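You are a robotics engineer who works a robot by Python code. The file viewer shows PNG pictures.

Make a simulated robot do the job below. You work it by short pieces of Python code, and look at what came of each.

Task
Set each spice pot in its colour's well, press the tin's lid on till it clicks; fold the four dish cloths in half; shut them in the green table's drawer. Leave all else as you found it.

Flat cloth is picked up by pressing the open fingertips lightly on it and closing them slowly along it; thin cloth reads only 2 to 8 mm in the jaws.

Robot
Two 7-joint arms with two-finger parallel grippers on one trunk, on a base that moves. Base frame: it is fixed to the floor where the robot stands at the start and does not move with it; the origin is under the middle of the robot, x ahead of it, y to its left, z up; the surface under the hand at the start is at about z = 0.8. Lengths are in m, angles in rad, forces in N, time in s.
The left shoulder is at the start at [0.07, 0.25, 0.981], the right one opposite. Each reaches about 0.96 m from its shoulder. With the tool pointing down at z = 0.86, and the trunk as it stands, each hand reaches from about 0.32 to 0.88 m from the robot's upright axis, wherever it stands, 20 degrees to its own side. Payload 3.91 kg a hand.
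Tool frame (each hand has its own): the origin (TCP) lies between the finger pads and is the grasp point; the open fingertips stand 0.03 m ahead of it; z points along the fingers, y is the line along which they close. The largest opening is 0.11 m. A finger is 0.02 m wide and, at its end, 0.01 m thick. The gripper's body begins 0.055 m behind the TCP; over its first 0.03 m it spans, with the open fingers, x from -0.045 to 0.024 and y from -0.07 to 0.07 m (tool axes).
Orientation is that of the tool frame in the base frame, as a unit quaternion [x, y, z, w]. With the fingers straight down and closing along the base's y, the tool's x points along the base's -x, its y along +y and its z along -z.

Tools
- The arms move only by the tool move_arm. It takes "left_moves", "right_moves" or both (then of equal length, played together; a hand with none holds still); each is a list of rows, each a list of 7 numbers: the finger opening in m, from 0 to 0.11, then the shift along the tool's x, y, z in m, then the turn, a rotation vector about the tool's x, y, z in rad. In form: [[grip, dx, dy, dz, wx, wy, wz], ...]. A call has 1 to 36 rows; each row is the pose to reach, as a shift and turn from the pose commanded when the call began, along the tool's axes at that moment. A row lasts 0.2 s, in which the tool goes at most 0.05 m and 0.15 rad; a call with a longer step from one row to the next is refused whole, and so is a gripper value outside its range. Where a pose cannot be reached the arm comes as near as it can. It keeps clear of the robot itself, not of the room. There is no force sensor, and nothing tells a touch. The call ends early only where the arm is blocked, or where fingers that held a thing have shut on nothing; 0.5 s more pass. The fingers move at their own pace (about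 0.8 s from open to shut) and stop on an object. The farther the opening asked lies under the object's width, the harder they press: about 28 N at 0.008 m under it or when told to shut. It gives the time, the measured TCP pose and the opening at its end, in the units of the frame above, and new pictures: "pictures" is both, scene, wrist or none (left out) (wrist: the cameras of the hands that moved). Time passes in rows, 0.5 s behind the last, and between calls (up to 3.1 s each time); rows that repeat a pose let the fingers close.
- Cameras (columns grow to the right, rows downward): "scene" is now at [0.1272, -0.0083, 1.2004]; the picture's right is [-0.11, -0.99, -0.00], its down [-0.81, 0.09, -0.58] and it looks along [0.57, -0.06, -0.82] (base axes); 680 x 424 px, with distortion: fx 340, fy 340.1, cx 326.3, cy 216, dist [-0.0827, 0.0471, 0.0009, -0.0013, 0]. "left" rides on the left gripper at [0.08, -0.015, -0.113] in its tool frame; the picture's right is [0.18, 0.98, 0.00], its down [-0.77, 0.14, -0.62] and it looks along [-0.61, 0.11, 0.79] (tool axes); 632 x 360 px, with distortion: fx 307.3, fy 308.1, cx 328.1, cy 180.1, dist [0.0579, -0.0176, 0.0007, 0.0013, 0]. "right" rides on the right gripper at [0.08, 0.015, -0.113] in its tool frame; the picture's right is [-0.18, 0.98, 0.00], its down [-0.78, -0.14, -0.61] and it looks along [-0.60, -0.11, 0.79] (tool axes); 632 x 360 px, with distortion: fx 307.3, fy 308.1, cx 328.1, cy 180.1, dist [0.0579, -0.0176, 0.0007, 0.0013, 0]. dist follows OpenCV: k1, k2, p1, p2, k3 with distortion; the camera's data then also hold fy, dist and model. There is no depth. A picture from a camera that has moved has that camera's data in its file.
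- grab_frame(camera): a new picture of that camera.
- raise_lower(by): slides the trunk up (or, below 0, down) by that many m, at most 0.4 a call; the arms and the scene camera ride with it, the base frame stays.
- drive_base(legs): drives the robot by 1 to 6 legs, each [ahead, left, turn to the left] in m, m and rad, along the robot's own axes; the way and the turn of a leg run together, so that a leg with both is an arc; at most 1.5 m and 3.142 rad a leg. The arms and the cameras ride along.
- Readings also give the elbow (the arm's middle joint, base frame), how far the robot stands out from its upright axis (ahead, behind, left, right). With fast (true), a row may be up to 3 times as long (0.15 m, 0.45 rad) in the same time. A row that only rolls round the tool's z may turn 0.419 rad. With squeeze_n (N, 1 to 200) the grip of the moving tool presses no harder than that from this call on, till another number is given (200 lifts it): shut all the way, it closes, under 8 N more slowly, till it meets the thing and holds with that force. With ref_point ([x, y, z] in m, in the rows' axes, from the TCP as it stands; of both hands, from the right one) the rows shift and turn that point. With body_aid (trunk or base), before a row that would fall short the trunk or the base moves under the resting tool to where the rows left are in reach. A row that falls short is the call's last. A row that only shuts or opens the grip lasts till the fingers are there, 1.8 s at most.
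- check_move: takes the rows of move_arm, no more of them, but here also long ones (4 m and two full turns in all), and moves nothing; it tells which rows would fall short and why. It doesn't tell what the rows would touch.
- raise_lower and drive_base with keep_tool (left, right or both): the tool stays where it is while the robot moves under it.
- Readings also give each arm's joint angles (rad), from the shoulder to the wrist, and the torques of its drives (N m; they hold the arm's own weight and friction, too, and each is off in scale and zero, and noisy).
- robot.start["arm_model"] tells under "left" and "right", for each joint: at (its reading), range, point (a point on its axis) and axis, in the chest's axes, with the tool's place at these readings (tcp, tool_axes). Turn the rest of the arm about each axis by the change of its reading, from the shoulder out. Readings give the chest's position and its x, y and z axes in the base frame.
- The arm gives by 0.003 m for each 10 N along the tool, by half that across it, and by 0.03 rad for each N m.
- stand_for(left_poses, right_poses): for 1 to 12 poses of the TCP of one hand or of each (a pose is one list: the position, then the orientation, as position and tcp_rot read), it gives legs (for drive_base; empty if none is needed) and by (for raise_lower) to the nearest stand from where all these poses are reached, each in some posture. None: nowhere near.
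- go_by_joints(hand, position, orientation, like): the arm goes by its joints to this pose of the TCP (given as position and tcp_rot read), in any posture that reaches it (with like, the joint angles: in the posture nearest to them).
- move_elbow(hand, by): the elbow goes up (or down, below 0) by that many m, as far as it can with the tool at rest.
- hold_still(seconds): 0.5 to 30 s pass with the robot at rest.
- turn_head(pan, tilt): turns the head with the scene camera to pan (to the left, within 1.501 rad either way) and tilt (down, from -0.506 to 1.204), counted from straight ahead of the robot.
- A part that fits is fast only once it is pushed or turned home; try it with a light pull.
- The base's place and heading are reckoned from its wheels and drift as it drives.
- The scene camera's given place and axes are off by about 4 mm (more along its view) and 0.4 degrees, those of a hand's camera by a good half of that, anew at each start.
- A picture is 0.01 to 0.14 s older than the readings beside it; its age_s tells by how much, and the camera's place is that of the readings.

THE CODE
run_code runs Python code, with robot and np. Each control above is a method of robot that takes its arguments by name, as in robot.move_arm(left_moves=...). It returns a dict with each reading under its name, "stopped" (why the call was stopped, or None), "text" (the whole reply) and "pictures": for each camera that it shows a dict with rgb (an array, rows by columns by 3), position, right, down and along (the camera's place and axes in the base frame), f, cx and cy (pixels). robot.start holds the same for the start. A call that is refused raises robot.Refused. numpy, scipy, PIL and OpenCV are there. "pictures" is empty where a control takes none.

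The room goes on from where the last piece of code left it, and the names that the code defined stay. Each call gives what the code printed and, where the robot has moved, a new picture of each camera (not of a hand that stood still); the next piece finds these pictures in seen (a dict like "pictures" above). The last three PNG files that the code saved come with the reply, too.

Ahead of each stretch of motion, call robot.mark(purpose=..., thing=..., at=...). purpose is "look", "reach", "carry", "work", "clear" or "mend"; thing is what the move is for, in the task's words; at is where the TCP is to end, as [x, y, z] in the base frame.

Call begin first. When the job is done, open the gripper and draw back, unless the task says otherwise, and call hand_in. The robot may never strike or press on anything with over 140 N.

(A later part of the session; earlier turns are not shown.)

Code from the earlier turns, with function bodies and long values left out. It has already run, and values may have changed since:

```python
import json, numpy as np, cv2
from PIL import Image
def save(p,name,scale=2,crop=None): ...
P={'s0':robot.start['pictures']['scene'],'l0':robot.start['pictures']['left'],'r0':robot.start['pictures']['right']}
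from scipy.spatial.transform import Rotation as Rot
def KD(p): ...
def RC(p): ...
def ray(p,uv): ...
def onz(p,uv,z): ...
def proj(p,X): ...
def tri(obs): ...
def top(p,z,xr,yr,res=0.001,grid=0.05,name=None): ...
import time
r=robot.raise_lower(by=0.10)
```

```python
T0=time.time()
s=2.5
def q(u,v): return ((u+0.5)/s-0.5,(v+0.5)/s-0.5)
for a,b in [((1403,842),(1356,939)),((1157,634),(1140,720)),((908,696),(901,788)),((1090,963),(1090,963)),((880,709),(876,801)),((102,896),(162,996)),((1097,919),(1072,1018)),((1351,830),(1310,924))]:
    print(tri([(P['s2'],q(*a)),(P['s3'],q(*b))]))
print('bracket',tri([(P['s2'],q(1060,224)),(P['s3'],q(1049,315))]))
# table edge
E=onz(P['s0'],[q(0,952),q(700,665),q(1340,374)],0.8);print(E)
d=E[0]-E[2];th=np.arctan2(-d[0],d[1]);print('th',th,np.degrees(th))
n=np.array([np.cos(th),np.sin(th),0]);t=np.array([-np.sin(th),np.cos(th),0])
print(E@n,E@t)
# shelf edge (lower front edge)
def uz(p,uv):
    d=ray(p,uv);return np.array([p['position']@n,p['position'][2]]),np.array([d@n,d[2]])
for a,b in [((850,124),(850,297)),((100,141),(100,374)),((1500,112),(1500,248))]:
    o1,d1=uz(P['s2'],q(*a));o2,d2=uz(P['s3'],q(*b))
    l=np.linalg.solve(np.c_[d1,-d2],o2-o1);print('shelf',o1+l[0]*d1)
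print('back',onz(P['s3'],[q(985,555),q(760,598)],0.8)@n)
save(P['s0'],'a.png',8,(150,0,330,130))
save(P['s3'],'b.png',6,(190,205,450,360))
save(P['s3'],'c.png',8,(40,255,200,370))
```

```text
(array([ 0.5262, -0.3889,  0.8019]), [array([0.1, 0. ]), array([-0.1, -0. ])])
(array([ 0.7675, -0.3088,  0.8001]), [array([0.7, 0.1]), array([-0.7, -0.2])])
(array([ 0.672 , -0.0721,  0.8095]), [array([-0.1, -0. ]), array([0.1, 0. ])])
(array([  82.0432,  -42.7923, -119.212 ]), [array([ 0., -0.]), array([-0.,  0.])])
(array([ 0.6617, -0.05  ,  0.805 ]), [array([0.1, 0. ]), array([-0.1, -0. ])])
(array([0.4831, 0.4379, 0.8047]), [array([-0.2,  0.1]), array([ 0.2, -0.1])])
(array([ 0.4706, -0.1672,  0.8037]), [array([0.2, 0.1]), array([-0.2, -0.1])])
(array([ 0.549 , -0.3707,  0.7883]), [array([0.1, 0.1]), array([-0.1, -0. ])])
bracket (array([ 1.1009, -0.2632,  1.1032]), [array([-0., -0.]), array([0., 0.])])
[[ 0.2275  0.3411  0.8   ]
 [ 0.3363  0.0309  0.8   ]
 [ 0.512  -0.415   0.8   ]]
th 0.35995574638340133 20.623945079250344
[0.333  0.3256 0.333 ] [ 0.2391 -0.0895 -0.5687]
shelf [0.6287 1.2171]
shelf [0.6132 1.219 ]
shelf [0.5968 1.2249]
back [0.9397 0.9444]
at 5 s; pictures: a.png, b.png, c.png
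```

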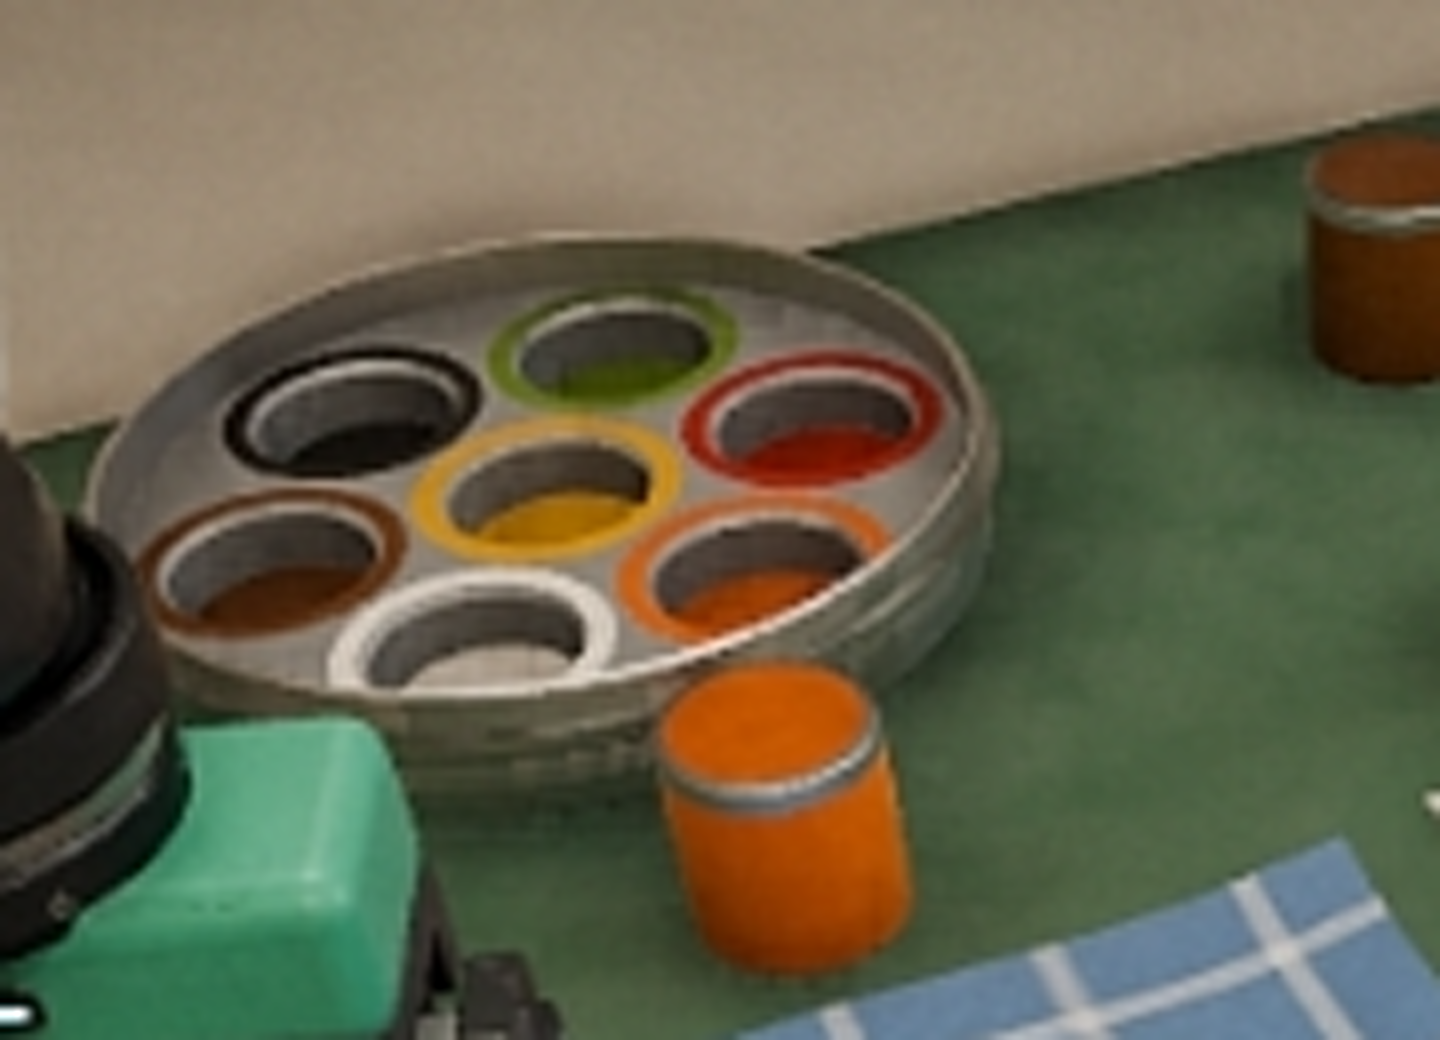

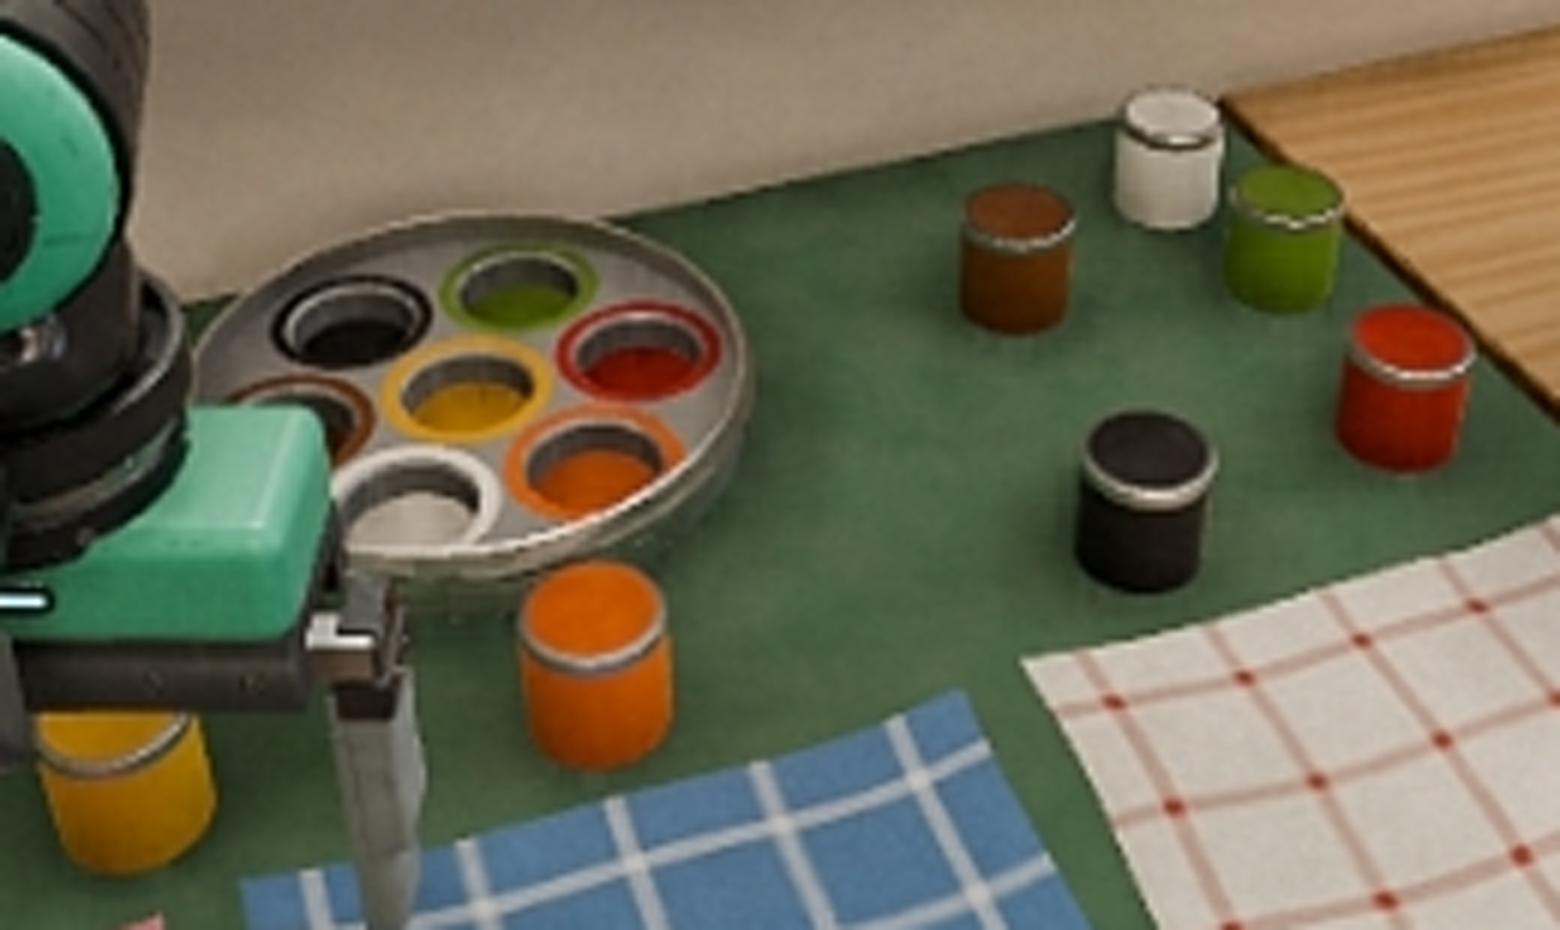

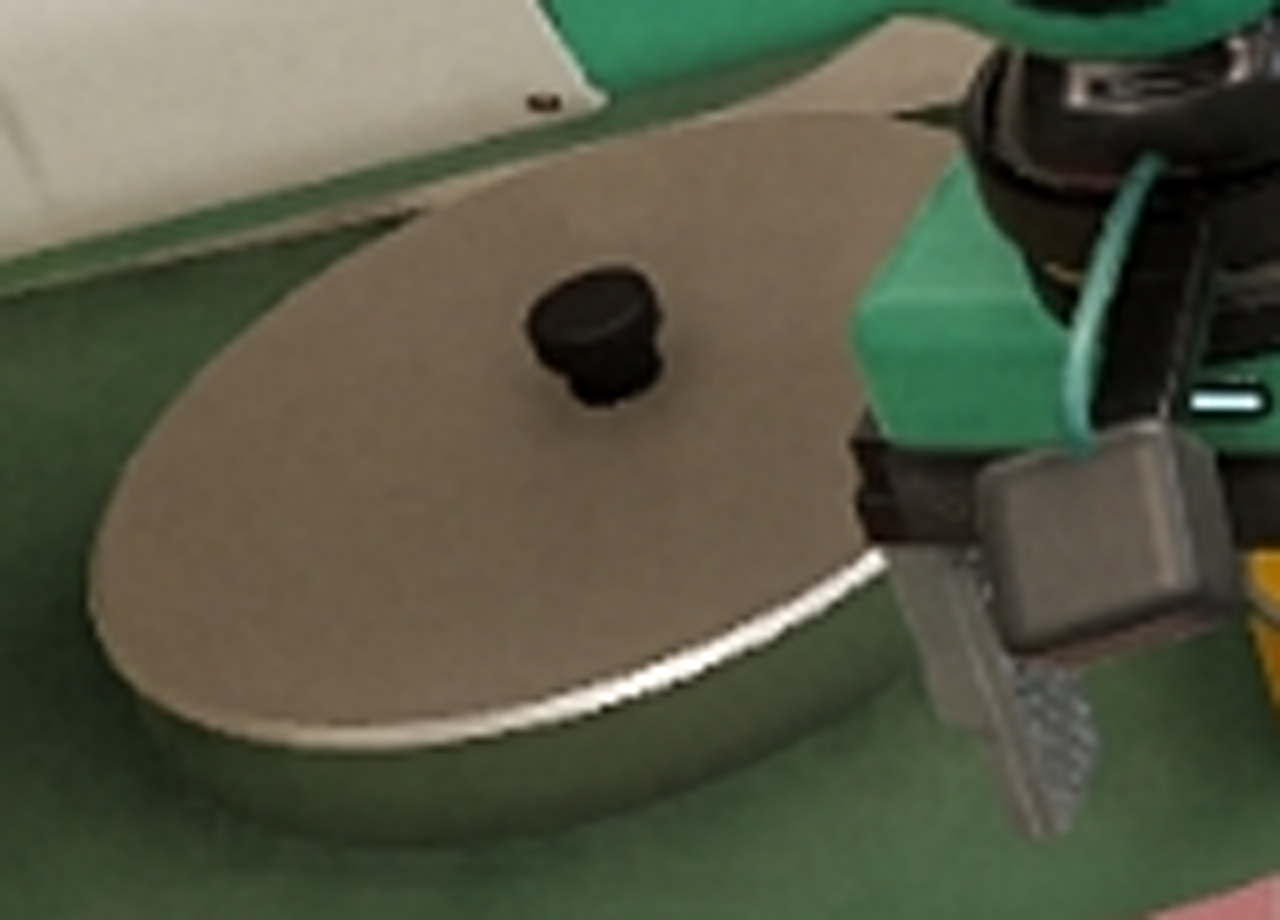

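```python
from scipy.spatial.transform import Slerp
S={'r':r}
LOG=[]
def upd(r):
    S['r']=r
    if r.get('stopped'): print('STOPPED:',r['stopped'])
    return r
def cur(h):
    r=S['r']; return np.array(r[h+'_position'],float),Rot.from_quat(r[h+'_tcp_rot'])
DOWN=Rot.from_quat([0,1,0,0])
def ori(yaw,tilt=0.,roll=0.):
    # yaw (deg, base frame) of the hand's heading; tilt>0: fingertips lean ahead
    return Rot.from_euler('z',yaw,degrees=True)*Rot.from_euler('y',-tilt,degrees=True)*Rot.from_euler('x',roll,degrees=True)*DOWN
G={'left':0.11,'right':0.11}
CMD={}
def plan(h,wps,start=None,blend=0.03):
    """wps: list of dict(p,R,g,v). returns dense list of (p,R,g) per row"""
    p0,R0=start if start else cur(h)
    ps=[p0];Rs=[R0];gs=[G[h]];ts=[0.]
    for w in wps:
        p=np.array(w.get('p',ps[-1]),float);R=w.get('R',Rs[-1]);g=w.get('g',gs[-1]);v=w.get('v',0.04)
        dt=max(np.linalg.norm(p-ps[-1])/v,(Rs[-1].inv()*R).magnitude()/w.get('w',0.12),w.get('n',0),1e-3)
        ps.append(p);Rs.append(R);gs.append(g);ts.append(ts[-1]+dt)
    return np.array(ts),np.array(ps),Rot.concatenate(Rs),np.array(gs)
def sample(pl,N,sm=0.8):
    ts,ps,Rs,gs=pl;T=ts[-1];sl=Slerp(ts,Rs);out=[]
    for k in range(1,N+1):
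        tt=T*k/N
        hw=min(sm*T/N,tt,T-tt)
        tq=np.clip(tt+np.linspace(-hw,hw,7),0,T)
        p=np.array([np.interp(tq,ts,ps[:,i]).mean() for i in range(3)])
        out.append((p,sl(min(tt,T)),float(np.interp(tt,ts,gs))))
    return out
def torows(seq,p0,R0):
    return [[float(np.clip(g,0,0.11))]+list(map(float,R0.inv().apply(p-p0)))+list(map(float,(R0.inv()*R).as_rotvec())) for p,R,g in seq]
def go(left=None,right=None,cmd=False,check=False,sm=0.8,quiet=False,**kw):
    pls={};st={}
    for h,w in (('left',left),('right',right)):
        if w is not None:
            st[h]=CMD[h] if cmd else cur(h); pls[h]=plan(h,w,st[h])
    N=int(np.ceil(max(p[0][-1] for p in pls.values())-1e-6));N=max(N,1)
    seqs={h:sample(pls[h],N,sm) for h in pls}
    a={h+'_moves':torows(seqs[h],*st[h]) for h in pls}
    if check:
        c=robot.check_move(**a);print(N,c['text']);return c
    r=upd(robot.move_arm(**a,**kw))
    for h in pls:
        CMD[h]=seqs[h][-1][:2];G[h]=seqs[h][-1][2]
        p,R=cur(h)
        if not quiet: print(h,'N',N,'t',r['t'],'at',p,'uv',W2T(p),'err mm',np.round((p-CMD[h][0])*1000,1),'rot',np.round((R*CMD[h][1].inv()).as_rotvec(),3),'grip',r[h+'_grip_width'],'elbow',W2T(np.array(r[h+'_elbow'])))
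    return r
TH=np.degrees(th)
def W2T(p): p=np.array(p); return np.stack([p@n,p@t,p[...,2]],-1)
def T2W(u,v,z): return n*u+t*v+np.array([0,0,z])
def snap(c): return robot.grab_frame(camera=c)['pictures'][c]
robot.mark(purpose='reach',thing='spice pots',at=[0.47,-0.35,0.93])
go(left=[dict(p=[0.46,0.20,0.925],R=ori(-10))],right=[dict(p=[0.46,-0.35,0.925],R=ori(15))])
b=T2W(0.07,-0.18,0);print(b)
```

```text
left N 3 t 6.7 at [0.4579 0.1997 0.9261] uv [0.4989 0.0256 0.9261] err mm [-2.1 -0.3  1.1] rot [0.    0.004 0.002] grip 0.1099 elbow [0.5078 0.3955 1.0761]
right N 3 t 6.7 at [ 0.4589 -0.3501  0.9268] uv [ 0.3062 -0.4893  0.9268] err mm [-1.1 -0.1  1.8] rot [ 0.002  0.    -0.003] grip 0.1099 elbow [-0.0264 -0.6578  1.113 ]
[ 0.1289 -0.1438  0.    ]
at 7 s; pictures: scene, right, left
```

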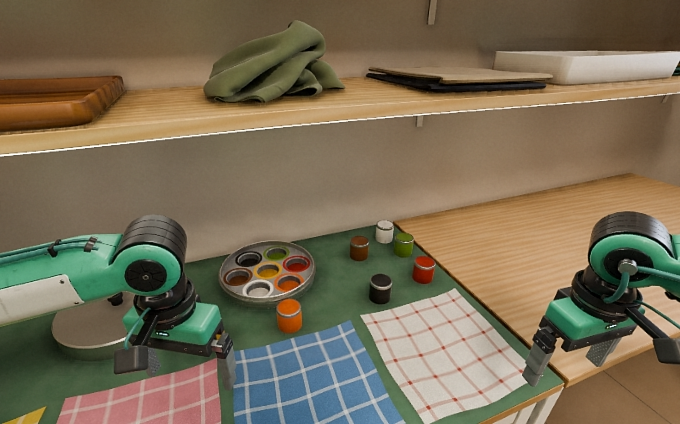

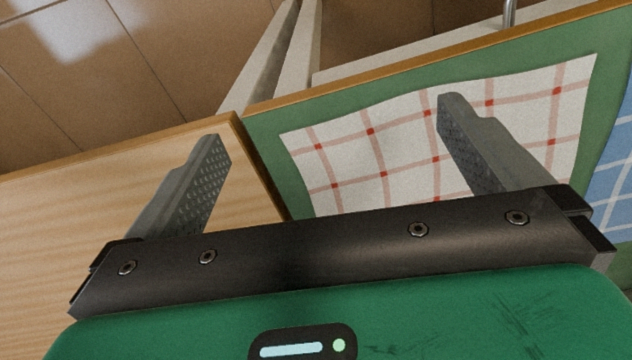

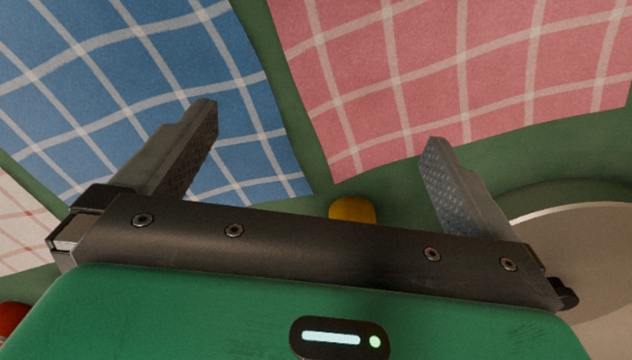

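```python
def leg(x,y,hd):
    x0,y0,h0=S['r']['robot x, y, heading']
    dth=hd-h0; d=np.array([[np.cos(h0),np.sin(h0)],[-np.sin(h0),np.cos(h0)]])@np.array([x-x0,y-y0])
    if abs(dth)>1e-4:
        A=np.array([[np.sin(dth),-(1-np.cos(dth))],[1-np.cos(dth),np.sin(dth)]])/dth; d=np.linalg.solve(A,d)
    return [float(d[0]),float(d[1]),float(dth)]
P['s4']=seen['scene'];P['l4']=seen['left'];P['r4']=seen['right']
L=leg(b[0],b[1],th);print(L)
robot.mark(purpose='reach',thing='spice pots',at=list(T2W(0.53,-0.53,0.925)))
r=upd(robot.drive_base(legs=[L]));print(r['text'])
r=upd(robot.turn_head(pan=-0.05,tilt=0.72))
P['s5']=r['pictures']['scene'];save(P['s5'],'a.png',2.5)
x,y,hd=r['robot x, y, heading'];print(W2T([x,y,0]),np.degrees(hd))
```

```text
[0.10365658998166112, -0.1620798152760701, 0.36095574638340133]
t: 8.7
left_position: [0.4895, 0.208, 0.926]
left_tcp_rot: [-0.094, 0.996, 0.0, -0.002]
left_grip_width: 0.1099
left_joint angles: [1.543, 0.892, -1.428, 2.187, 1.627, -1.681, 1.124]
left_joint torques: [25.77, 0.04, 7.7, -0.43, 0.14, 0.02, 0.2]
left_elbow: [0.252, 0.4921, 1.0759]
right_position: [0.6843, -0.3063, 0.9265]
right_tcp_rot: [-0.305, 0.952, 0.002, 0.0]
right_grip_width: 0.1099
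right_joint angles: [1.829, 1.26, -1.754, 2.157, -1.471, 1.576, -2.512]
right_joint torques: [16.43, -2.81, 6.38, -0.9, 0.12, 0.03, 0.03]
right_elbow: [0.5449, -0.6521, 1.1129]
trunk travel left (down, up): [-0.516, 0.424]
robot x, y, heading: [0.1285, -0.1398, 0.362]
stands out: [0.52, 0.29, 0.62, 0.7]
chest position: [0.1347, -0.1401, 1.0808]
chest axes: [[0.9357, 0.3529, -0.0036], [-0.3529, 0.9357, 0.0009], [0.0037, 0.0004, 1.0]]
head pan, tilt: [0.0, 0.499]
[ 0.071  -0.1762  0.    ] 20.7410721837358
at 10 s; pictures: scene, right, left, a.png
```

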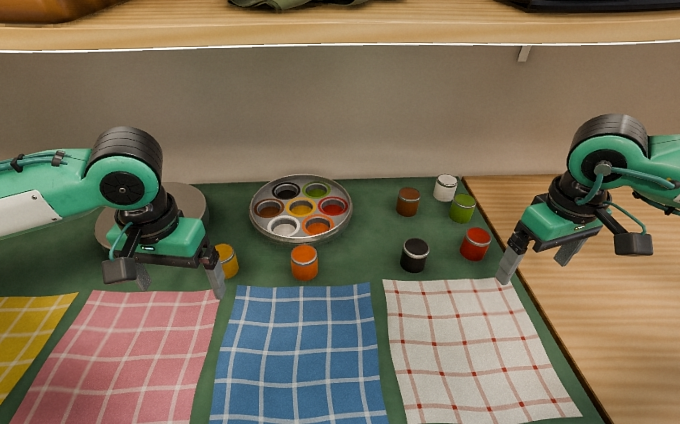

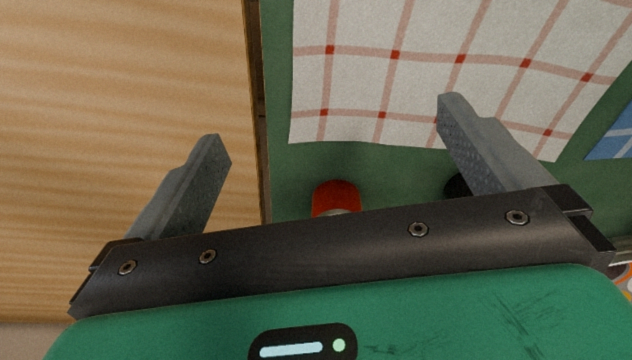

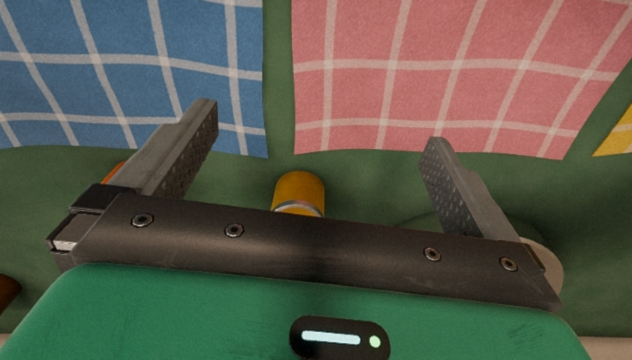

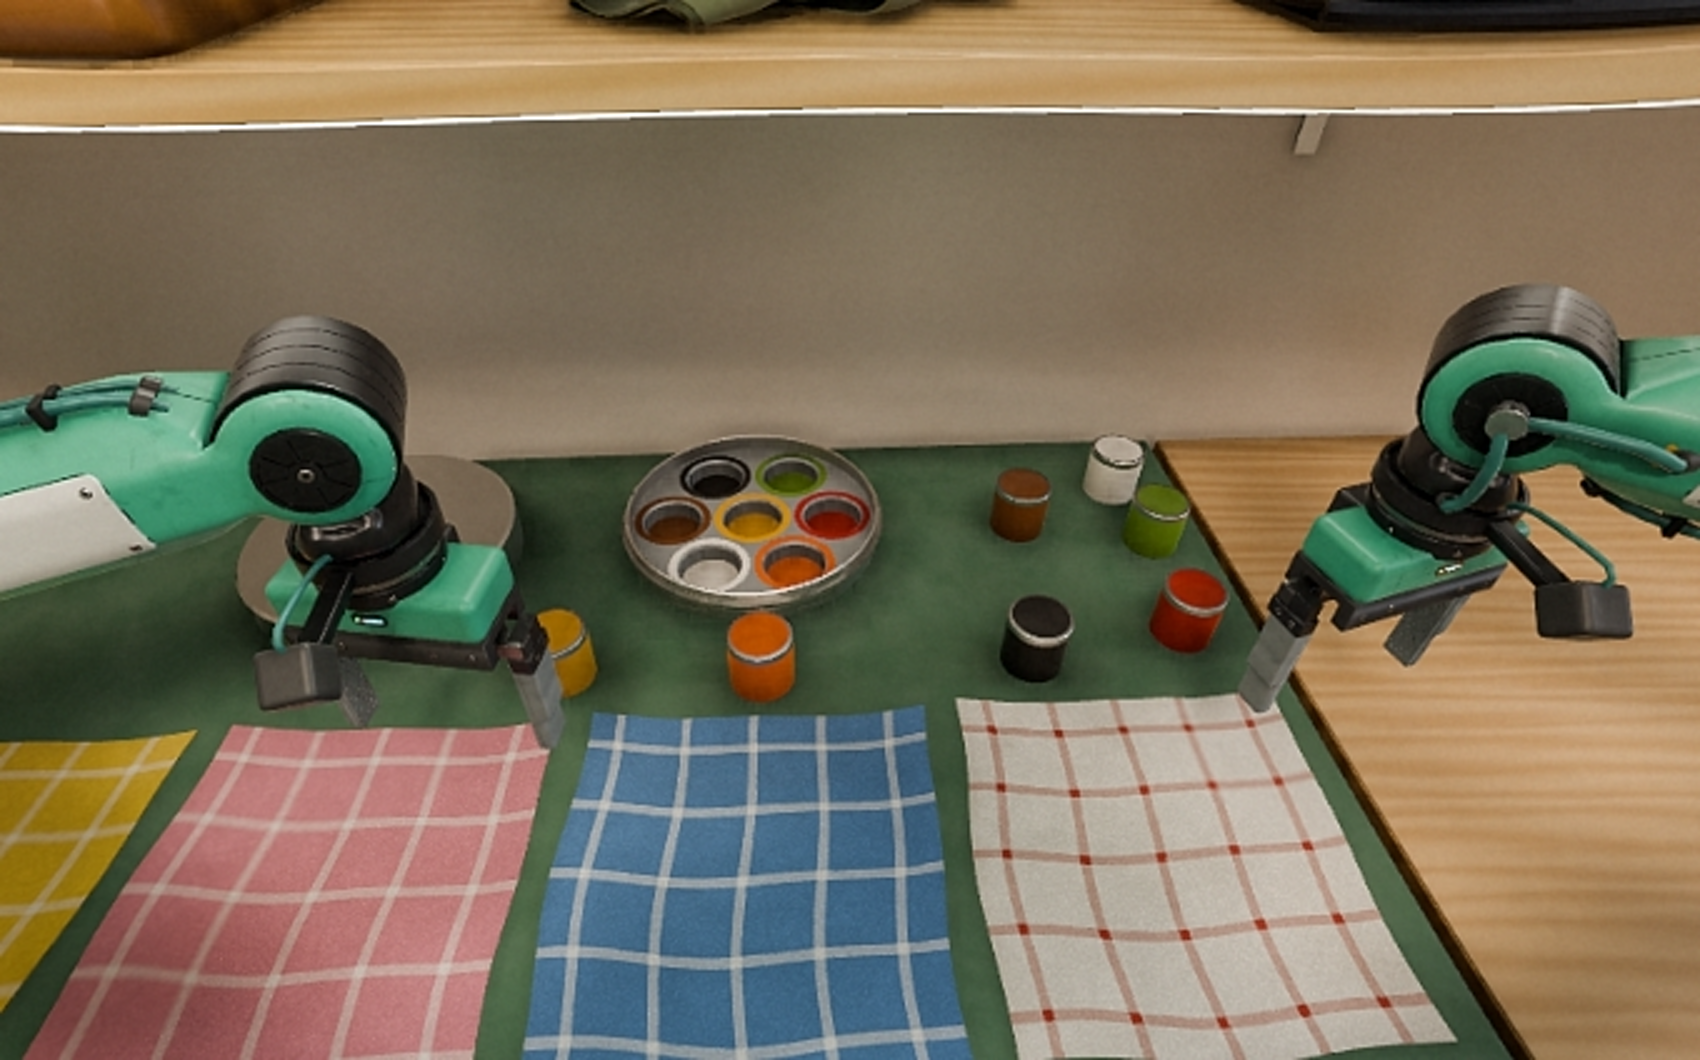

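```python
def snapn(c,k=4):
    ps=[snap(c) for _ in range(k)];p=dict(ps[-1]);p['rgb']=np.mean([x['rgb'] for x in ps],0).round().astype(np.uint8);return p
P['s5']=snapn('scene');P['l5']=snapn('left',2);P['r5']=snapn('right',2)
def topT(p,z,ur,vr,res=0.001,grid=0.05,name=None,marks=None):
    us=np.arange(ur[1],ur[0],-res); vs=np.arange(vr[1],vr[0],-res)
    U,V=np.meshgrid(us,vs,indexing='ij')
    X=U.reshape(-1,1)*n+V.reshape(-1,1)*t+np.array([0,0,z])
    uv=proj(p,X).reshape(U.shape+(2,)).astype(np.float32)
    im=cv2.remap(p['rgb'],uv[...,0],uv[...,1],cv2.INTER_CUBIC)
    if grid:
        ov=im.copy()
        for x in np.arange(np.ceil(ur[0]/grid)*grid,ur[1],grid):
            i=int(round((ur[1]-x)/res)); cv2.line(ov,(0,i),(im.shape[1],i),(0,255,255),1)
            for I in (im,ov): cv2.putText(I,'%.2f'%x,(2,i-2),0,0.45,(255,255,0),1)
        for y in np.arange(np.ceil(vr[0]/grid)*grid,vr[1],grid):
            j=int(round((vr[1]-y)/res)); cv2.line(ov,(j,0),(j,im.shape[0]),(0,255,255),1)
            for I in (im,ov): cv2.putText(I,'%.2f'%y,(j+2,12),0,0.4,(255,255,0),1)
        im=cv2.addWeighted(im,0.7,ov,0.3,0)
    if marks is not None:
        for m in marks: cv2.drawMarker(im,(int(round((vr[1]-m[1])/res)),int(round((ur[1]-m[0])/res))),(255,0,255),0,12,1)
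    if name: Image.fromarray(im).save(name)
    return im
a=topT(P['s5'],0.825,(0.64,0.96),(-0.31,0.0),0.0004,0.02)
b_=topT(P['s0'],0.825,(0.64,0.96),(-0.31,0.0),0.0004,0.02)
Image.fromarray(np.hstack([a,b_])).save('a.png')
save(P['s5'],'b.png',10,(235,160,365,290))
save(P['s5'],'c.png',10,(385,165,505,285))
print(P['s5']['position'],W2T(P['s5']['position']))
```

```text
[ 0.2628 -0.0961  1.3189] [ 0.2121 -0.1825  1.3189]
at 10 s; pictures: a.png, b.png, c.png
```

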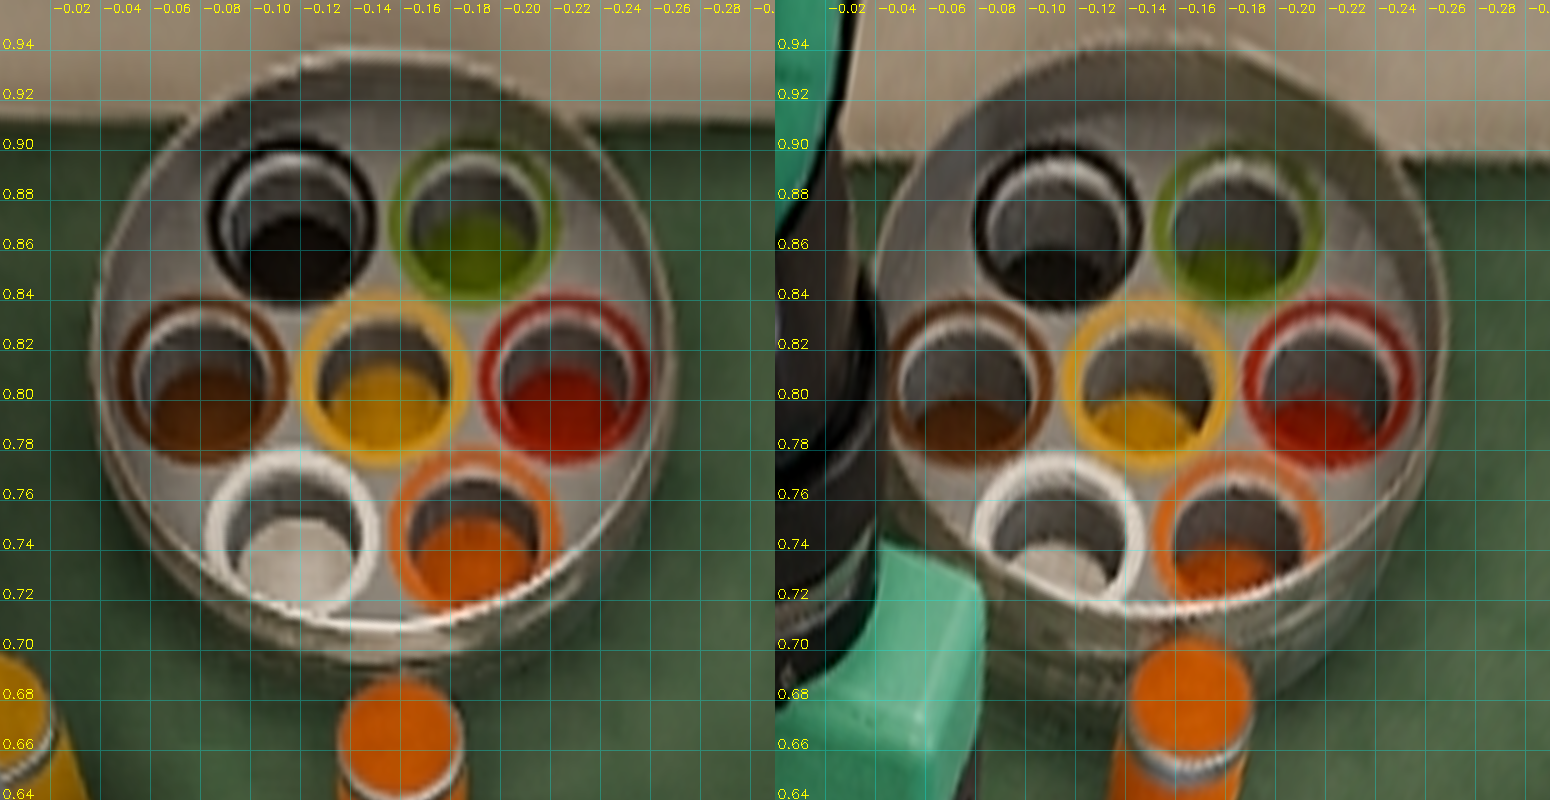

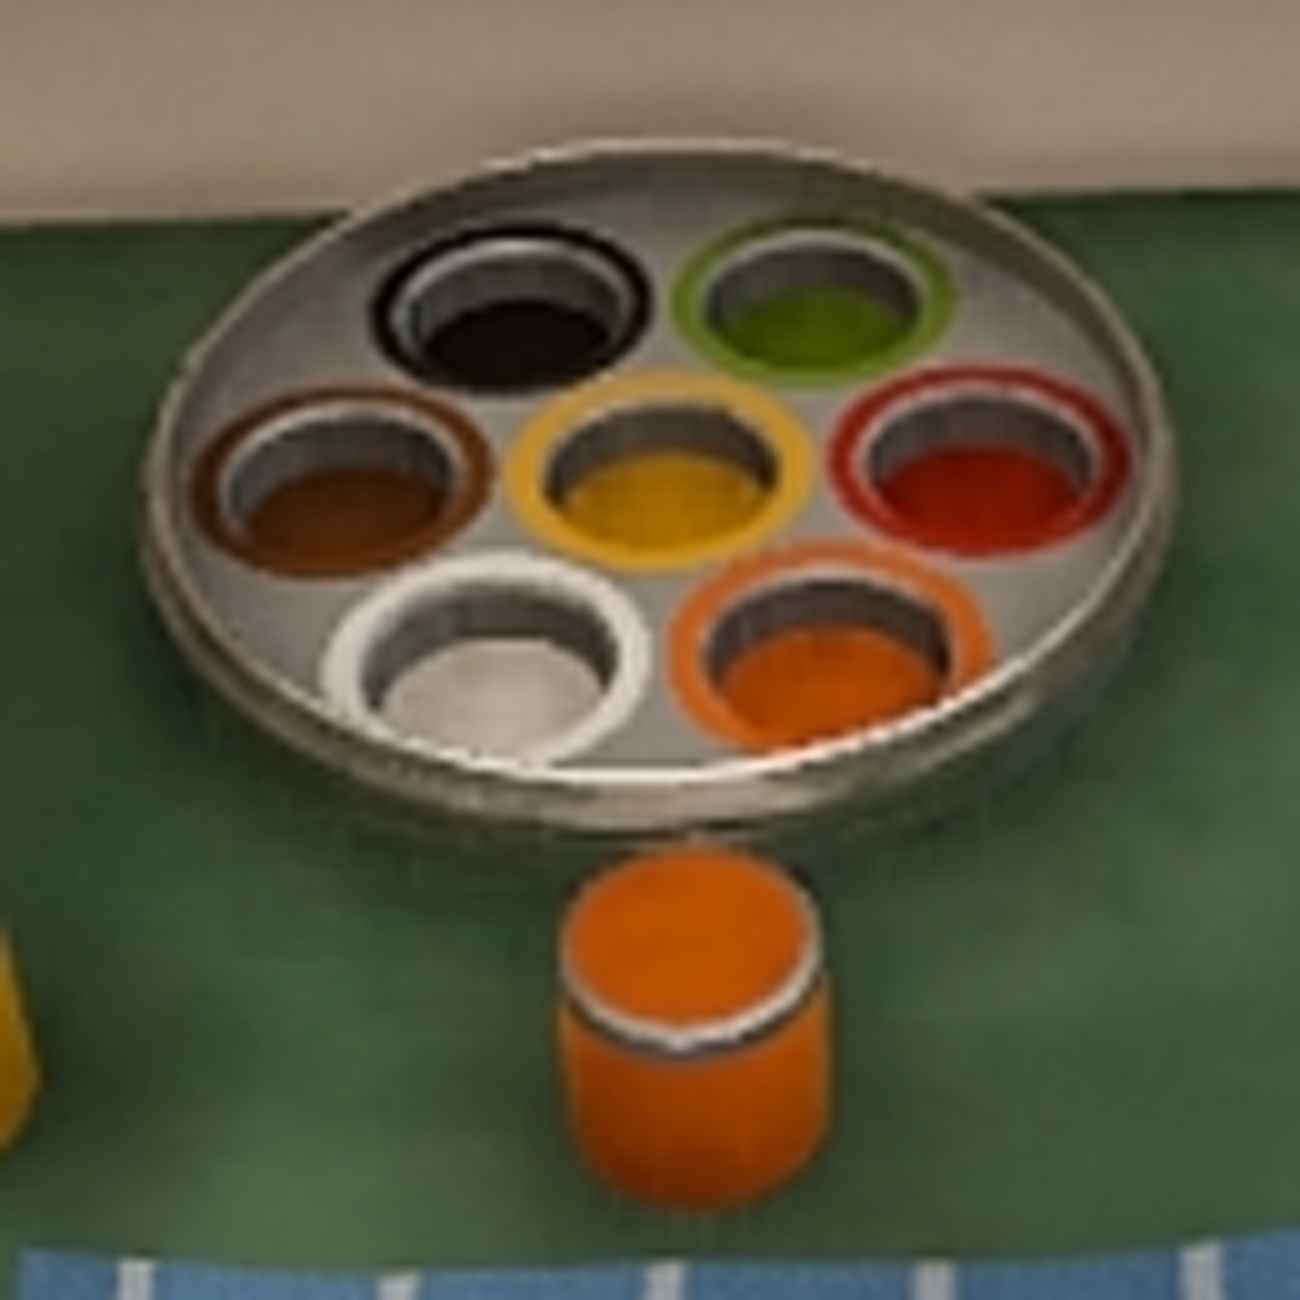

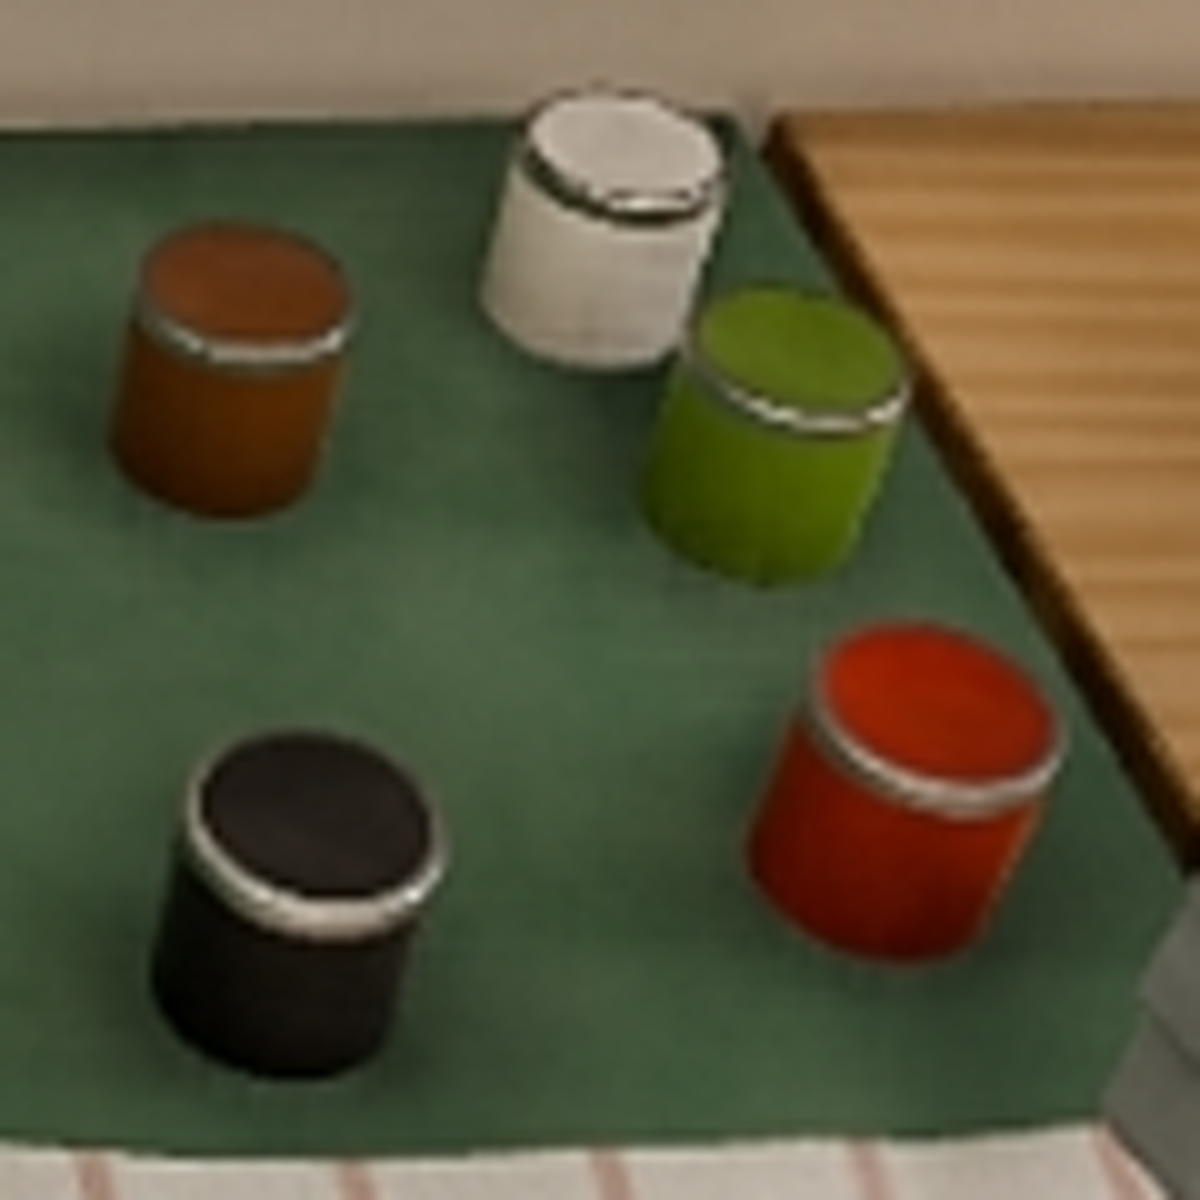

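```python
from scipy.optimize import least_squares
from scipy.ndimage import map_coordinates, gaussian_filter
def circ(u,v,z,r,N=48,a0=0,a1=360):
    a=np.radians(np.linspace(a0,a1,N,endpoint=(a1-a0<360)))
    X=(u+r*np.cos(a))[:,None]*n+(v+r*np.sin(a))[:,None]*t+np.array([0,0,z])
    T=(-np.sin(a))[:,None]*n+np.cos(a)[:,None]*t
    return X,T
def cat(L): return np.vstack([x[0] for x in L]),np.vstack([x[1] for x in L])
def lab(p):
    if 'lab' not in p: p['lab']=gaussian_filter(cv2.cvtColor(p['rgb'].astype(np.float32)/255,cv2.COLOR_RGB2LAB),(0.6,0.6,0))
    return p['lab']
def edges(p,X,T,k,w=(1,1,1),mask=None,thr=2.5):
    uv=proj(p,X);tv=proj(p,X+1e-4*T)-uv;tv/=np.linalg.norm(tv,axis=1,keepdims=True)+1e-12
    nv=np.c_[tv[:,1],-tv[:,0]];ss=np.arange(-k-0.5,k+0.51,0.25)
    Q=uv[:,None,:]+ss[None,:,None]*nv[:,None,:];Lb=lab(p)
    V=np.stack([map_coordinates(Lb[...,c],[Q[...,1],Q[...,0]],order=1)*w[c] for c in range(3)],-1)
    g=np.linalg.norm(V[:,4:]-V[:,:-4],axis=-1);s2=ss[2:-2]
    i=(g*np.exp(-0.5*(s2/(1.5*k))**2)).argmax(1);gm=g[np.arange(len(g)),i]
    H,W=Lb.shape[:2]
    ok=(i>0)&(i<len(s2)-1)&(gm>thr)&(uv[:,0]>3)&(uv[:,0]<W-3)&(uv[:,1]>3)&(uv[:,1]<H-3)
    if mask is not None: ok&=mask[np.clip(uv[:,1].astype(int),0,H-1),np.clip(uv[:,0].astype(int),0,W-1)]>0
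    return uv+s2[i][:,None]*nv,nv,ok
def efit(ps,model,x0,ks=(3,2,1.5,1.2),w=(1,1,1),masks=None,prior=None):
    x=np.array(x0,float);masks=masks or [None]*len(ps)
    for k in ks:
        E=[edges(p,*model(x,j),k,w,masks[j]) for j,p in enumerate(ps)]
        def f(y):
            o=[(((proj(p,model(y,j)[0])-e[0])*e[1]).sum(1))[e[2]] for j,(p,e) in enumerate(zip(ps,E))]
            if prior is not None: o.append((y-np.array(x0))/np.array(prior))
            return np.concatenate(o)
        s_=least_squares(f,x,loss='cauchy',f_scale=0.5,x_scale=0.001);x=s_.x
    return x,(round(float(np.median(abs(s_.fun))),2),len(s_.fun))
def over(p,X,name=None,scale=6,crop=None,pad=12):
    uv=proj(p,X);H,W=p['rgb'].shape[:2]
    if crop is None: crop=(max(0,int(uv[:,0].min()-pad)),max(0,int(uv[:,1].min()-pad)),min(W,int(uv[:,0].max()+pad)),min(H,int(uv[:,1].max()+pad)))
    im=cv2.resize(p['rgb'][crop[1]:crop[3],crop[0]:crop[2]],None,fx=scale,fy=scale,interpolation=cv2.INTER_CUBIC)
    for a in uv: cv2.circle(im,(int(round((a[0]-crop[0]+0.5)*scale-0.5)),int(round((a[1]-crop[1]+0.5)*scale-0.5))),2,(0,255,255),-1)
    if name: Image.fromarray(im).save(name)
    return im
WA={'green':-30,'black':30,'brown':90,'white':150,'orange':210,'red':270}
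def wells(u,v,a,pitch):
    d={k:np.array([u+pitch*np.cos(np.radians(x)+a),v+pitch*np.sin(np.radians(x)+a)]) for k,x in WA.items()};d['yellow']=np.array([u,v]);return d
def tinm(x,j=0):
    return cat([circ(*c,x[4],x[5]) for c in wells(*x[:4]).values()])
for k in ['s5','s4','s0']:
    print(k,efit([P[k]],lambda x,j:tinm([x[0],x[1],x[2],x[3],0.825,x[4]]),[0.809,-0.152,0,0.0725,0.0345],ks=(2,1.5,1.2)))
xt,e=efit([P['s5']],lambda x,j:tinm([x[0],x[1],x[2],x[3],0.825,x[4]]),[0.809,-0.153,0,0.0725,0.0345],ks=(2,1.5,1.2))
print('z',efit([P['s0'],P['s4']],tinm,[0.809,-0.150,0,0.0725,0.825,0.0345],ks=(2,1.5,1.2)))
pc={'orange':(690,945,235,160),'black':(315,825,385,165),'red':(938,712,385,165),'green':(800,360,385,165),'white':(622,152,385,165),'brown':(245,292,385,165)}
for h in (0.846,0.85,0.854):
    print(h,{k:W2T(onz(P['s5'],(c[2]+(c[0]+.5)/10-.5,c[3]+(c[1]+.5)/10-.5),h))[:2] for k,c in pc.items()})
c0=W2T(onz(P['s5'],(235+69.05-.5,160+94.55-.5),0.85))
X=np.vstack([tinm([xt[0],xt[1],xt[2],xt[3],0.825,xt[4]])[0],circ(c0[0],c0[1],0.85,0.024)[0],circ(c0[0],c0[1],0.80,0.024)[0],circ(xt[0],xt[1],0.838,0.112,120)[0],circ(xt[0],xt[1],0.8,0.112,120)[0]])
over(P['s5'],X,'a.png',9)
over(P['s0'],X,'b.png',9)
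```

```text
s5 (array([ 0.8092, -0.1532,  0.0016,  0.0722,  0.0347]), (0.18, 315))
s4 (array([ 0.8081, -0.1506,  0.0041,  0.0722,  0.0349]), (0.19, 312))
s0 (array([ 0.8072, -0.1492,  0.0006,  0.0721,  0.0347]), (0.16, 307))
z (array([ 0.8109, -0.1504,  0.0024,  0.0724,  0.823 ,  0.035 ]), (0.21, 618))
0.846 {'orange': array([ 0.6433, -0.161 ]), 'black': array([ 0.6502, -0.3765]), 'red': array([ 0.6739, -0.5106]), 'green': array([ 0.7861, -0.5227]), 'white': array([ 0.8674, -0.5076]), 'brown': array([ 0.8164, -0.4018])}
0.85 {'orange': array([ 0.6397, -0.1612]), 'black': array([ 0.6465, -0.3748]), 'red': array([ 0.67  , -0.5079]), 'green': array([ 0.7812, -0.5198]), 'white': array([ 0.8618, -0.5048]), 'brown': array([ 0.8113, -0.4   ])}
0.854 {'orange': array([ 0.636 , -0.1614]), 'black': array([ 0.6428, -0.3732]), 'red': array([ 0.6661, -0.5051]), 'green': array([ 0.7764, -0.5169]), 'white': array([ 0.8563, -0.5021]), 'brown': array([ 0.8061, -0.3981])}
at 10 s; pictures: a.png, b.png
```

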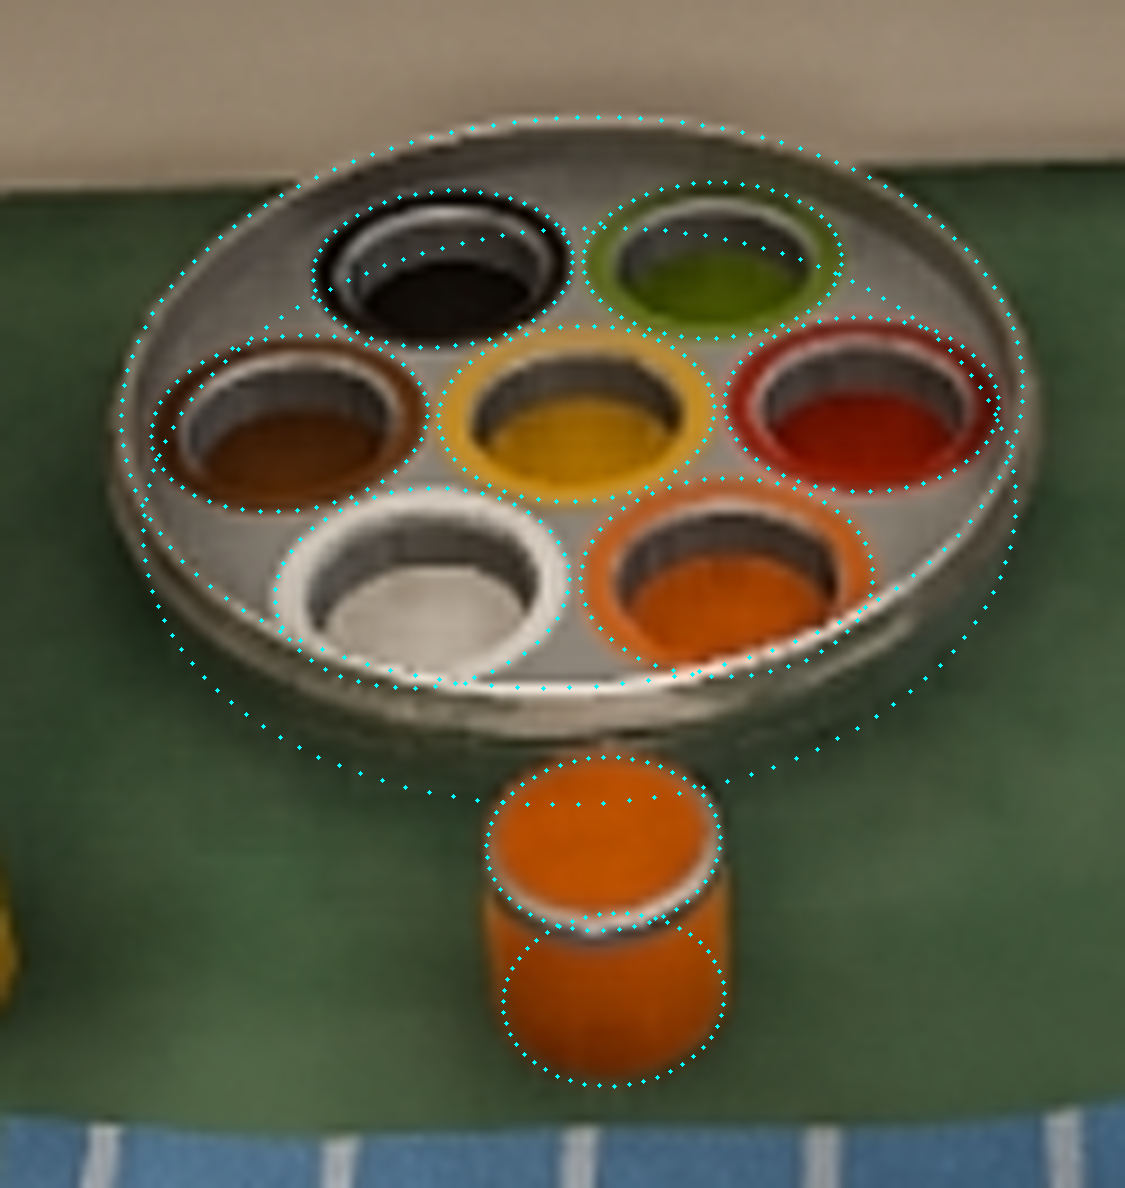

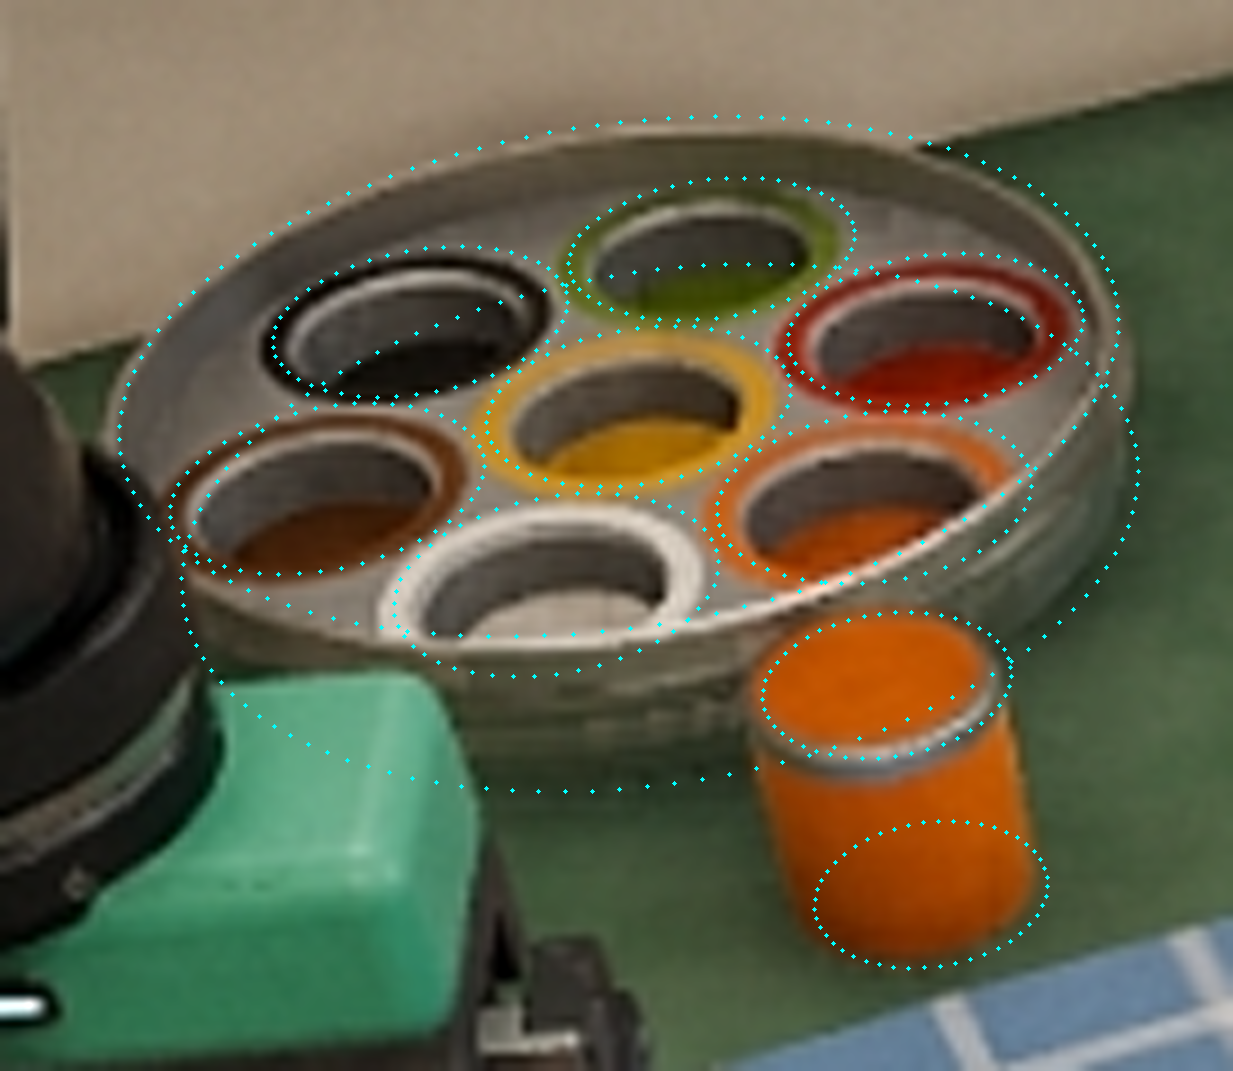

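```python
def oT(yaw,tilt=0,roll=0): return ori(TH+yaw,tilt,roll)
def tcp_for(u,v,z,R,d=0.02): return T2W(u,v,z)-R.apply([0,0,d])
POT={'orange':[0.6397,-0.1612],'black':[0.6465,-0.3748],'red':[0.670,-0.5079],'green':[0.7812,-0.5198],'white':[0.8618,-0.5048],'brown':[0.8113,-0.400],'yellow':[0.652,-0.012]}
WELL=wells(*xt[:4]);print(WELL)
Rp=oT(10,20);Rw=oT(30,20)
go(right=[dict(p=tcp_for(*POT['white'],0.89,Rp),R=Rp),dict(p=tcp_for(*POT['white'],0.84,Rp)),dict(p=tcp_for(*WELL['black'],0.91,Rw),R=Rw),dict(p=tcp_for(*WELL['black'],0.843,Rw))],check=True)
robot.mark(purpose='reach',thing='green spice pot',at=list(tcp_for(*POT['green'],0.84,Rp)))
r=go(right=[dict(p=tcp_for(*POT['green'],0.885,Rp),R=Rp,g=0.075)])
```

```text
{'green': array([ 0.8717, -0.1892]), 'black': array([ 0.8716, -0.117 ]), 'brown': array([ 0.8091, -0.0809]), 'white': array([ 0.7466, -0.1171]), 'orange': array([ 0.7467, -0.1893]), 'red': array([ 0.8093, -0.2254]), 'yellow': array([ 0.8092, -0.1532])}
21 every row is in reach
right N 7 t 11.7 at [ 0.9088 -0.215   0.903 ] uv [ 0.7748 -0.5213  0.903 ] err mm [ 0.5 -0.2 -0.8] rot [0.003 0.006 0.001] grip 0.0749 elbow [ 0.3977 -0.7352  1.1069]
at 12 s; pictures: scene, right
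```

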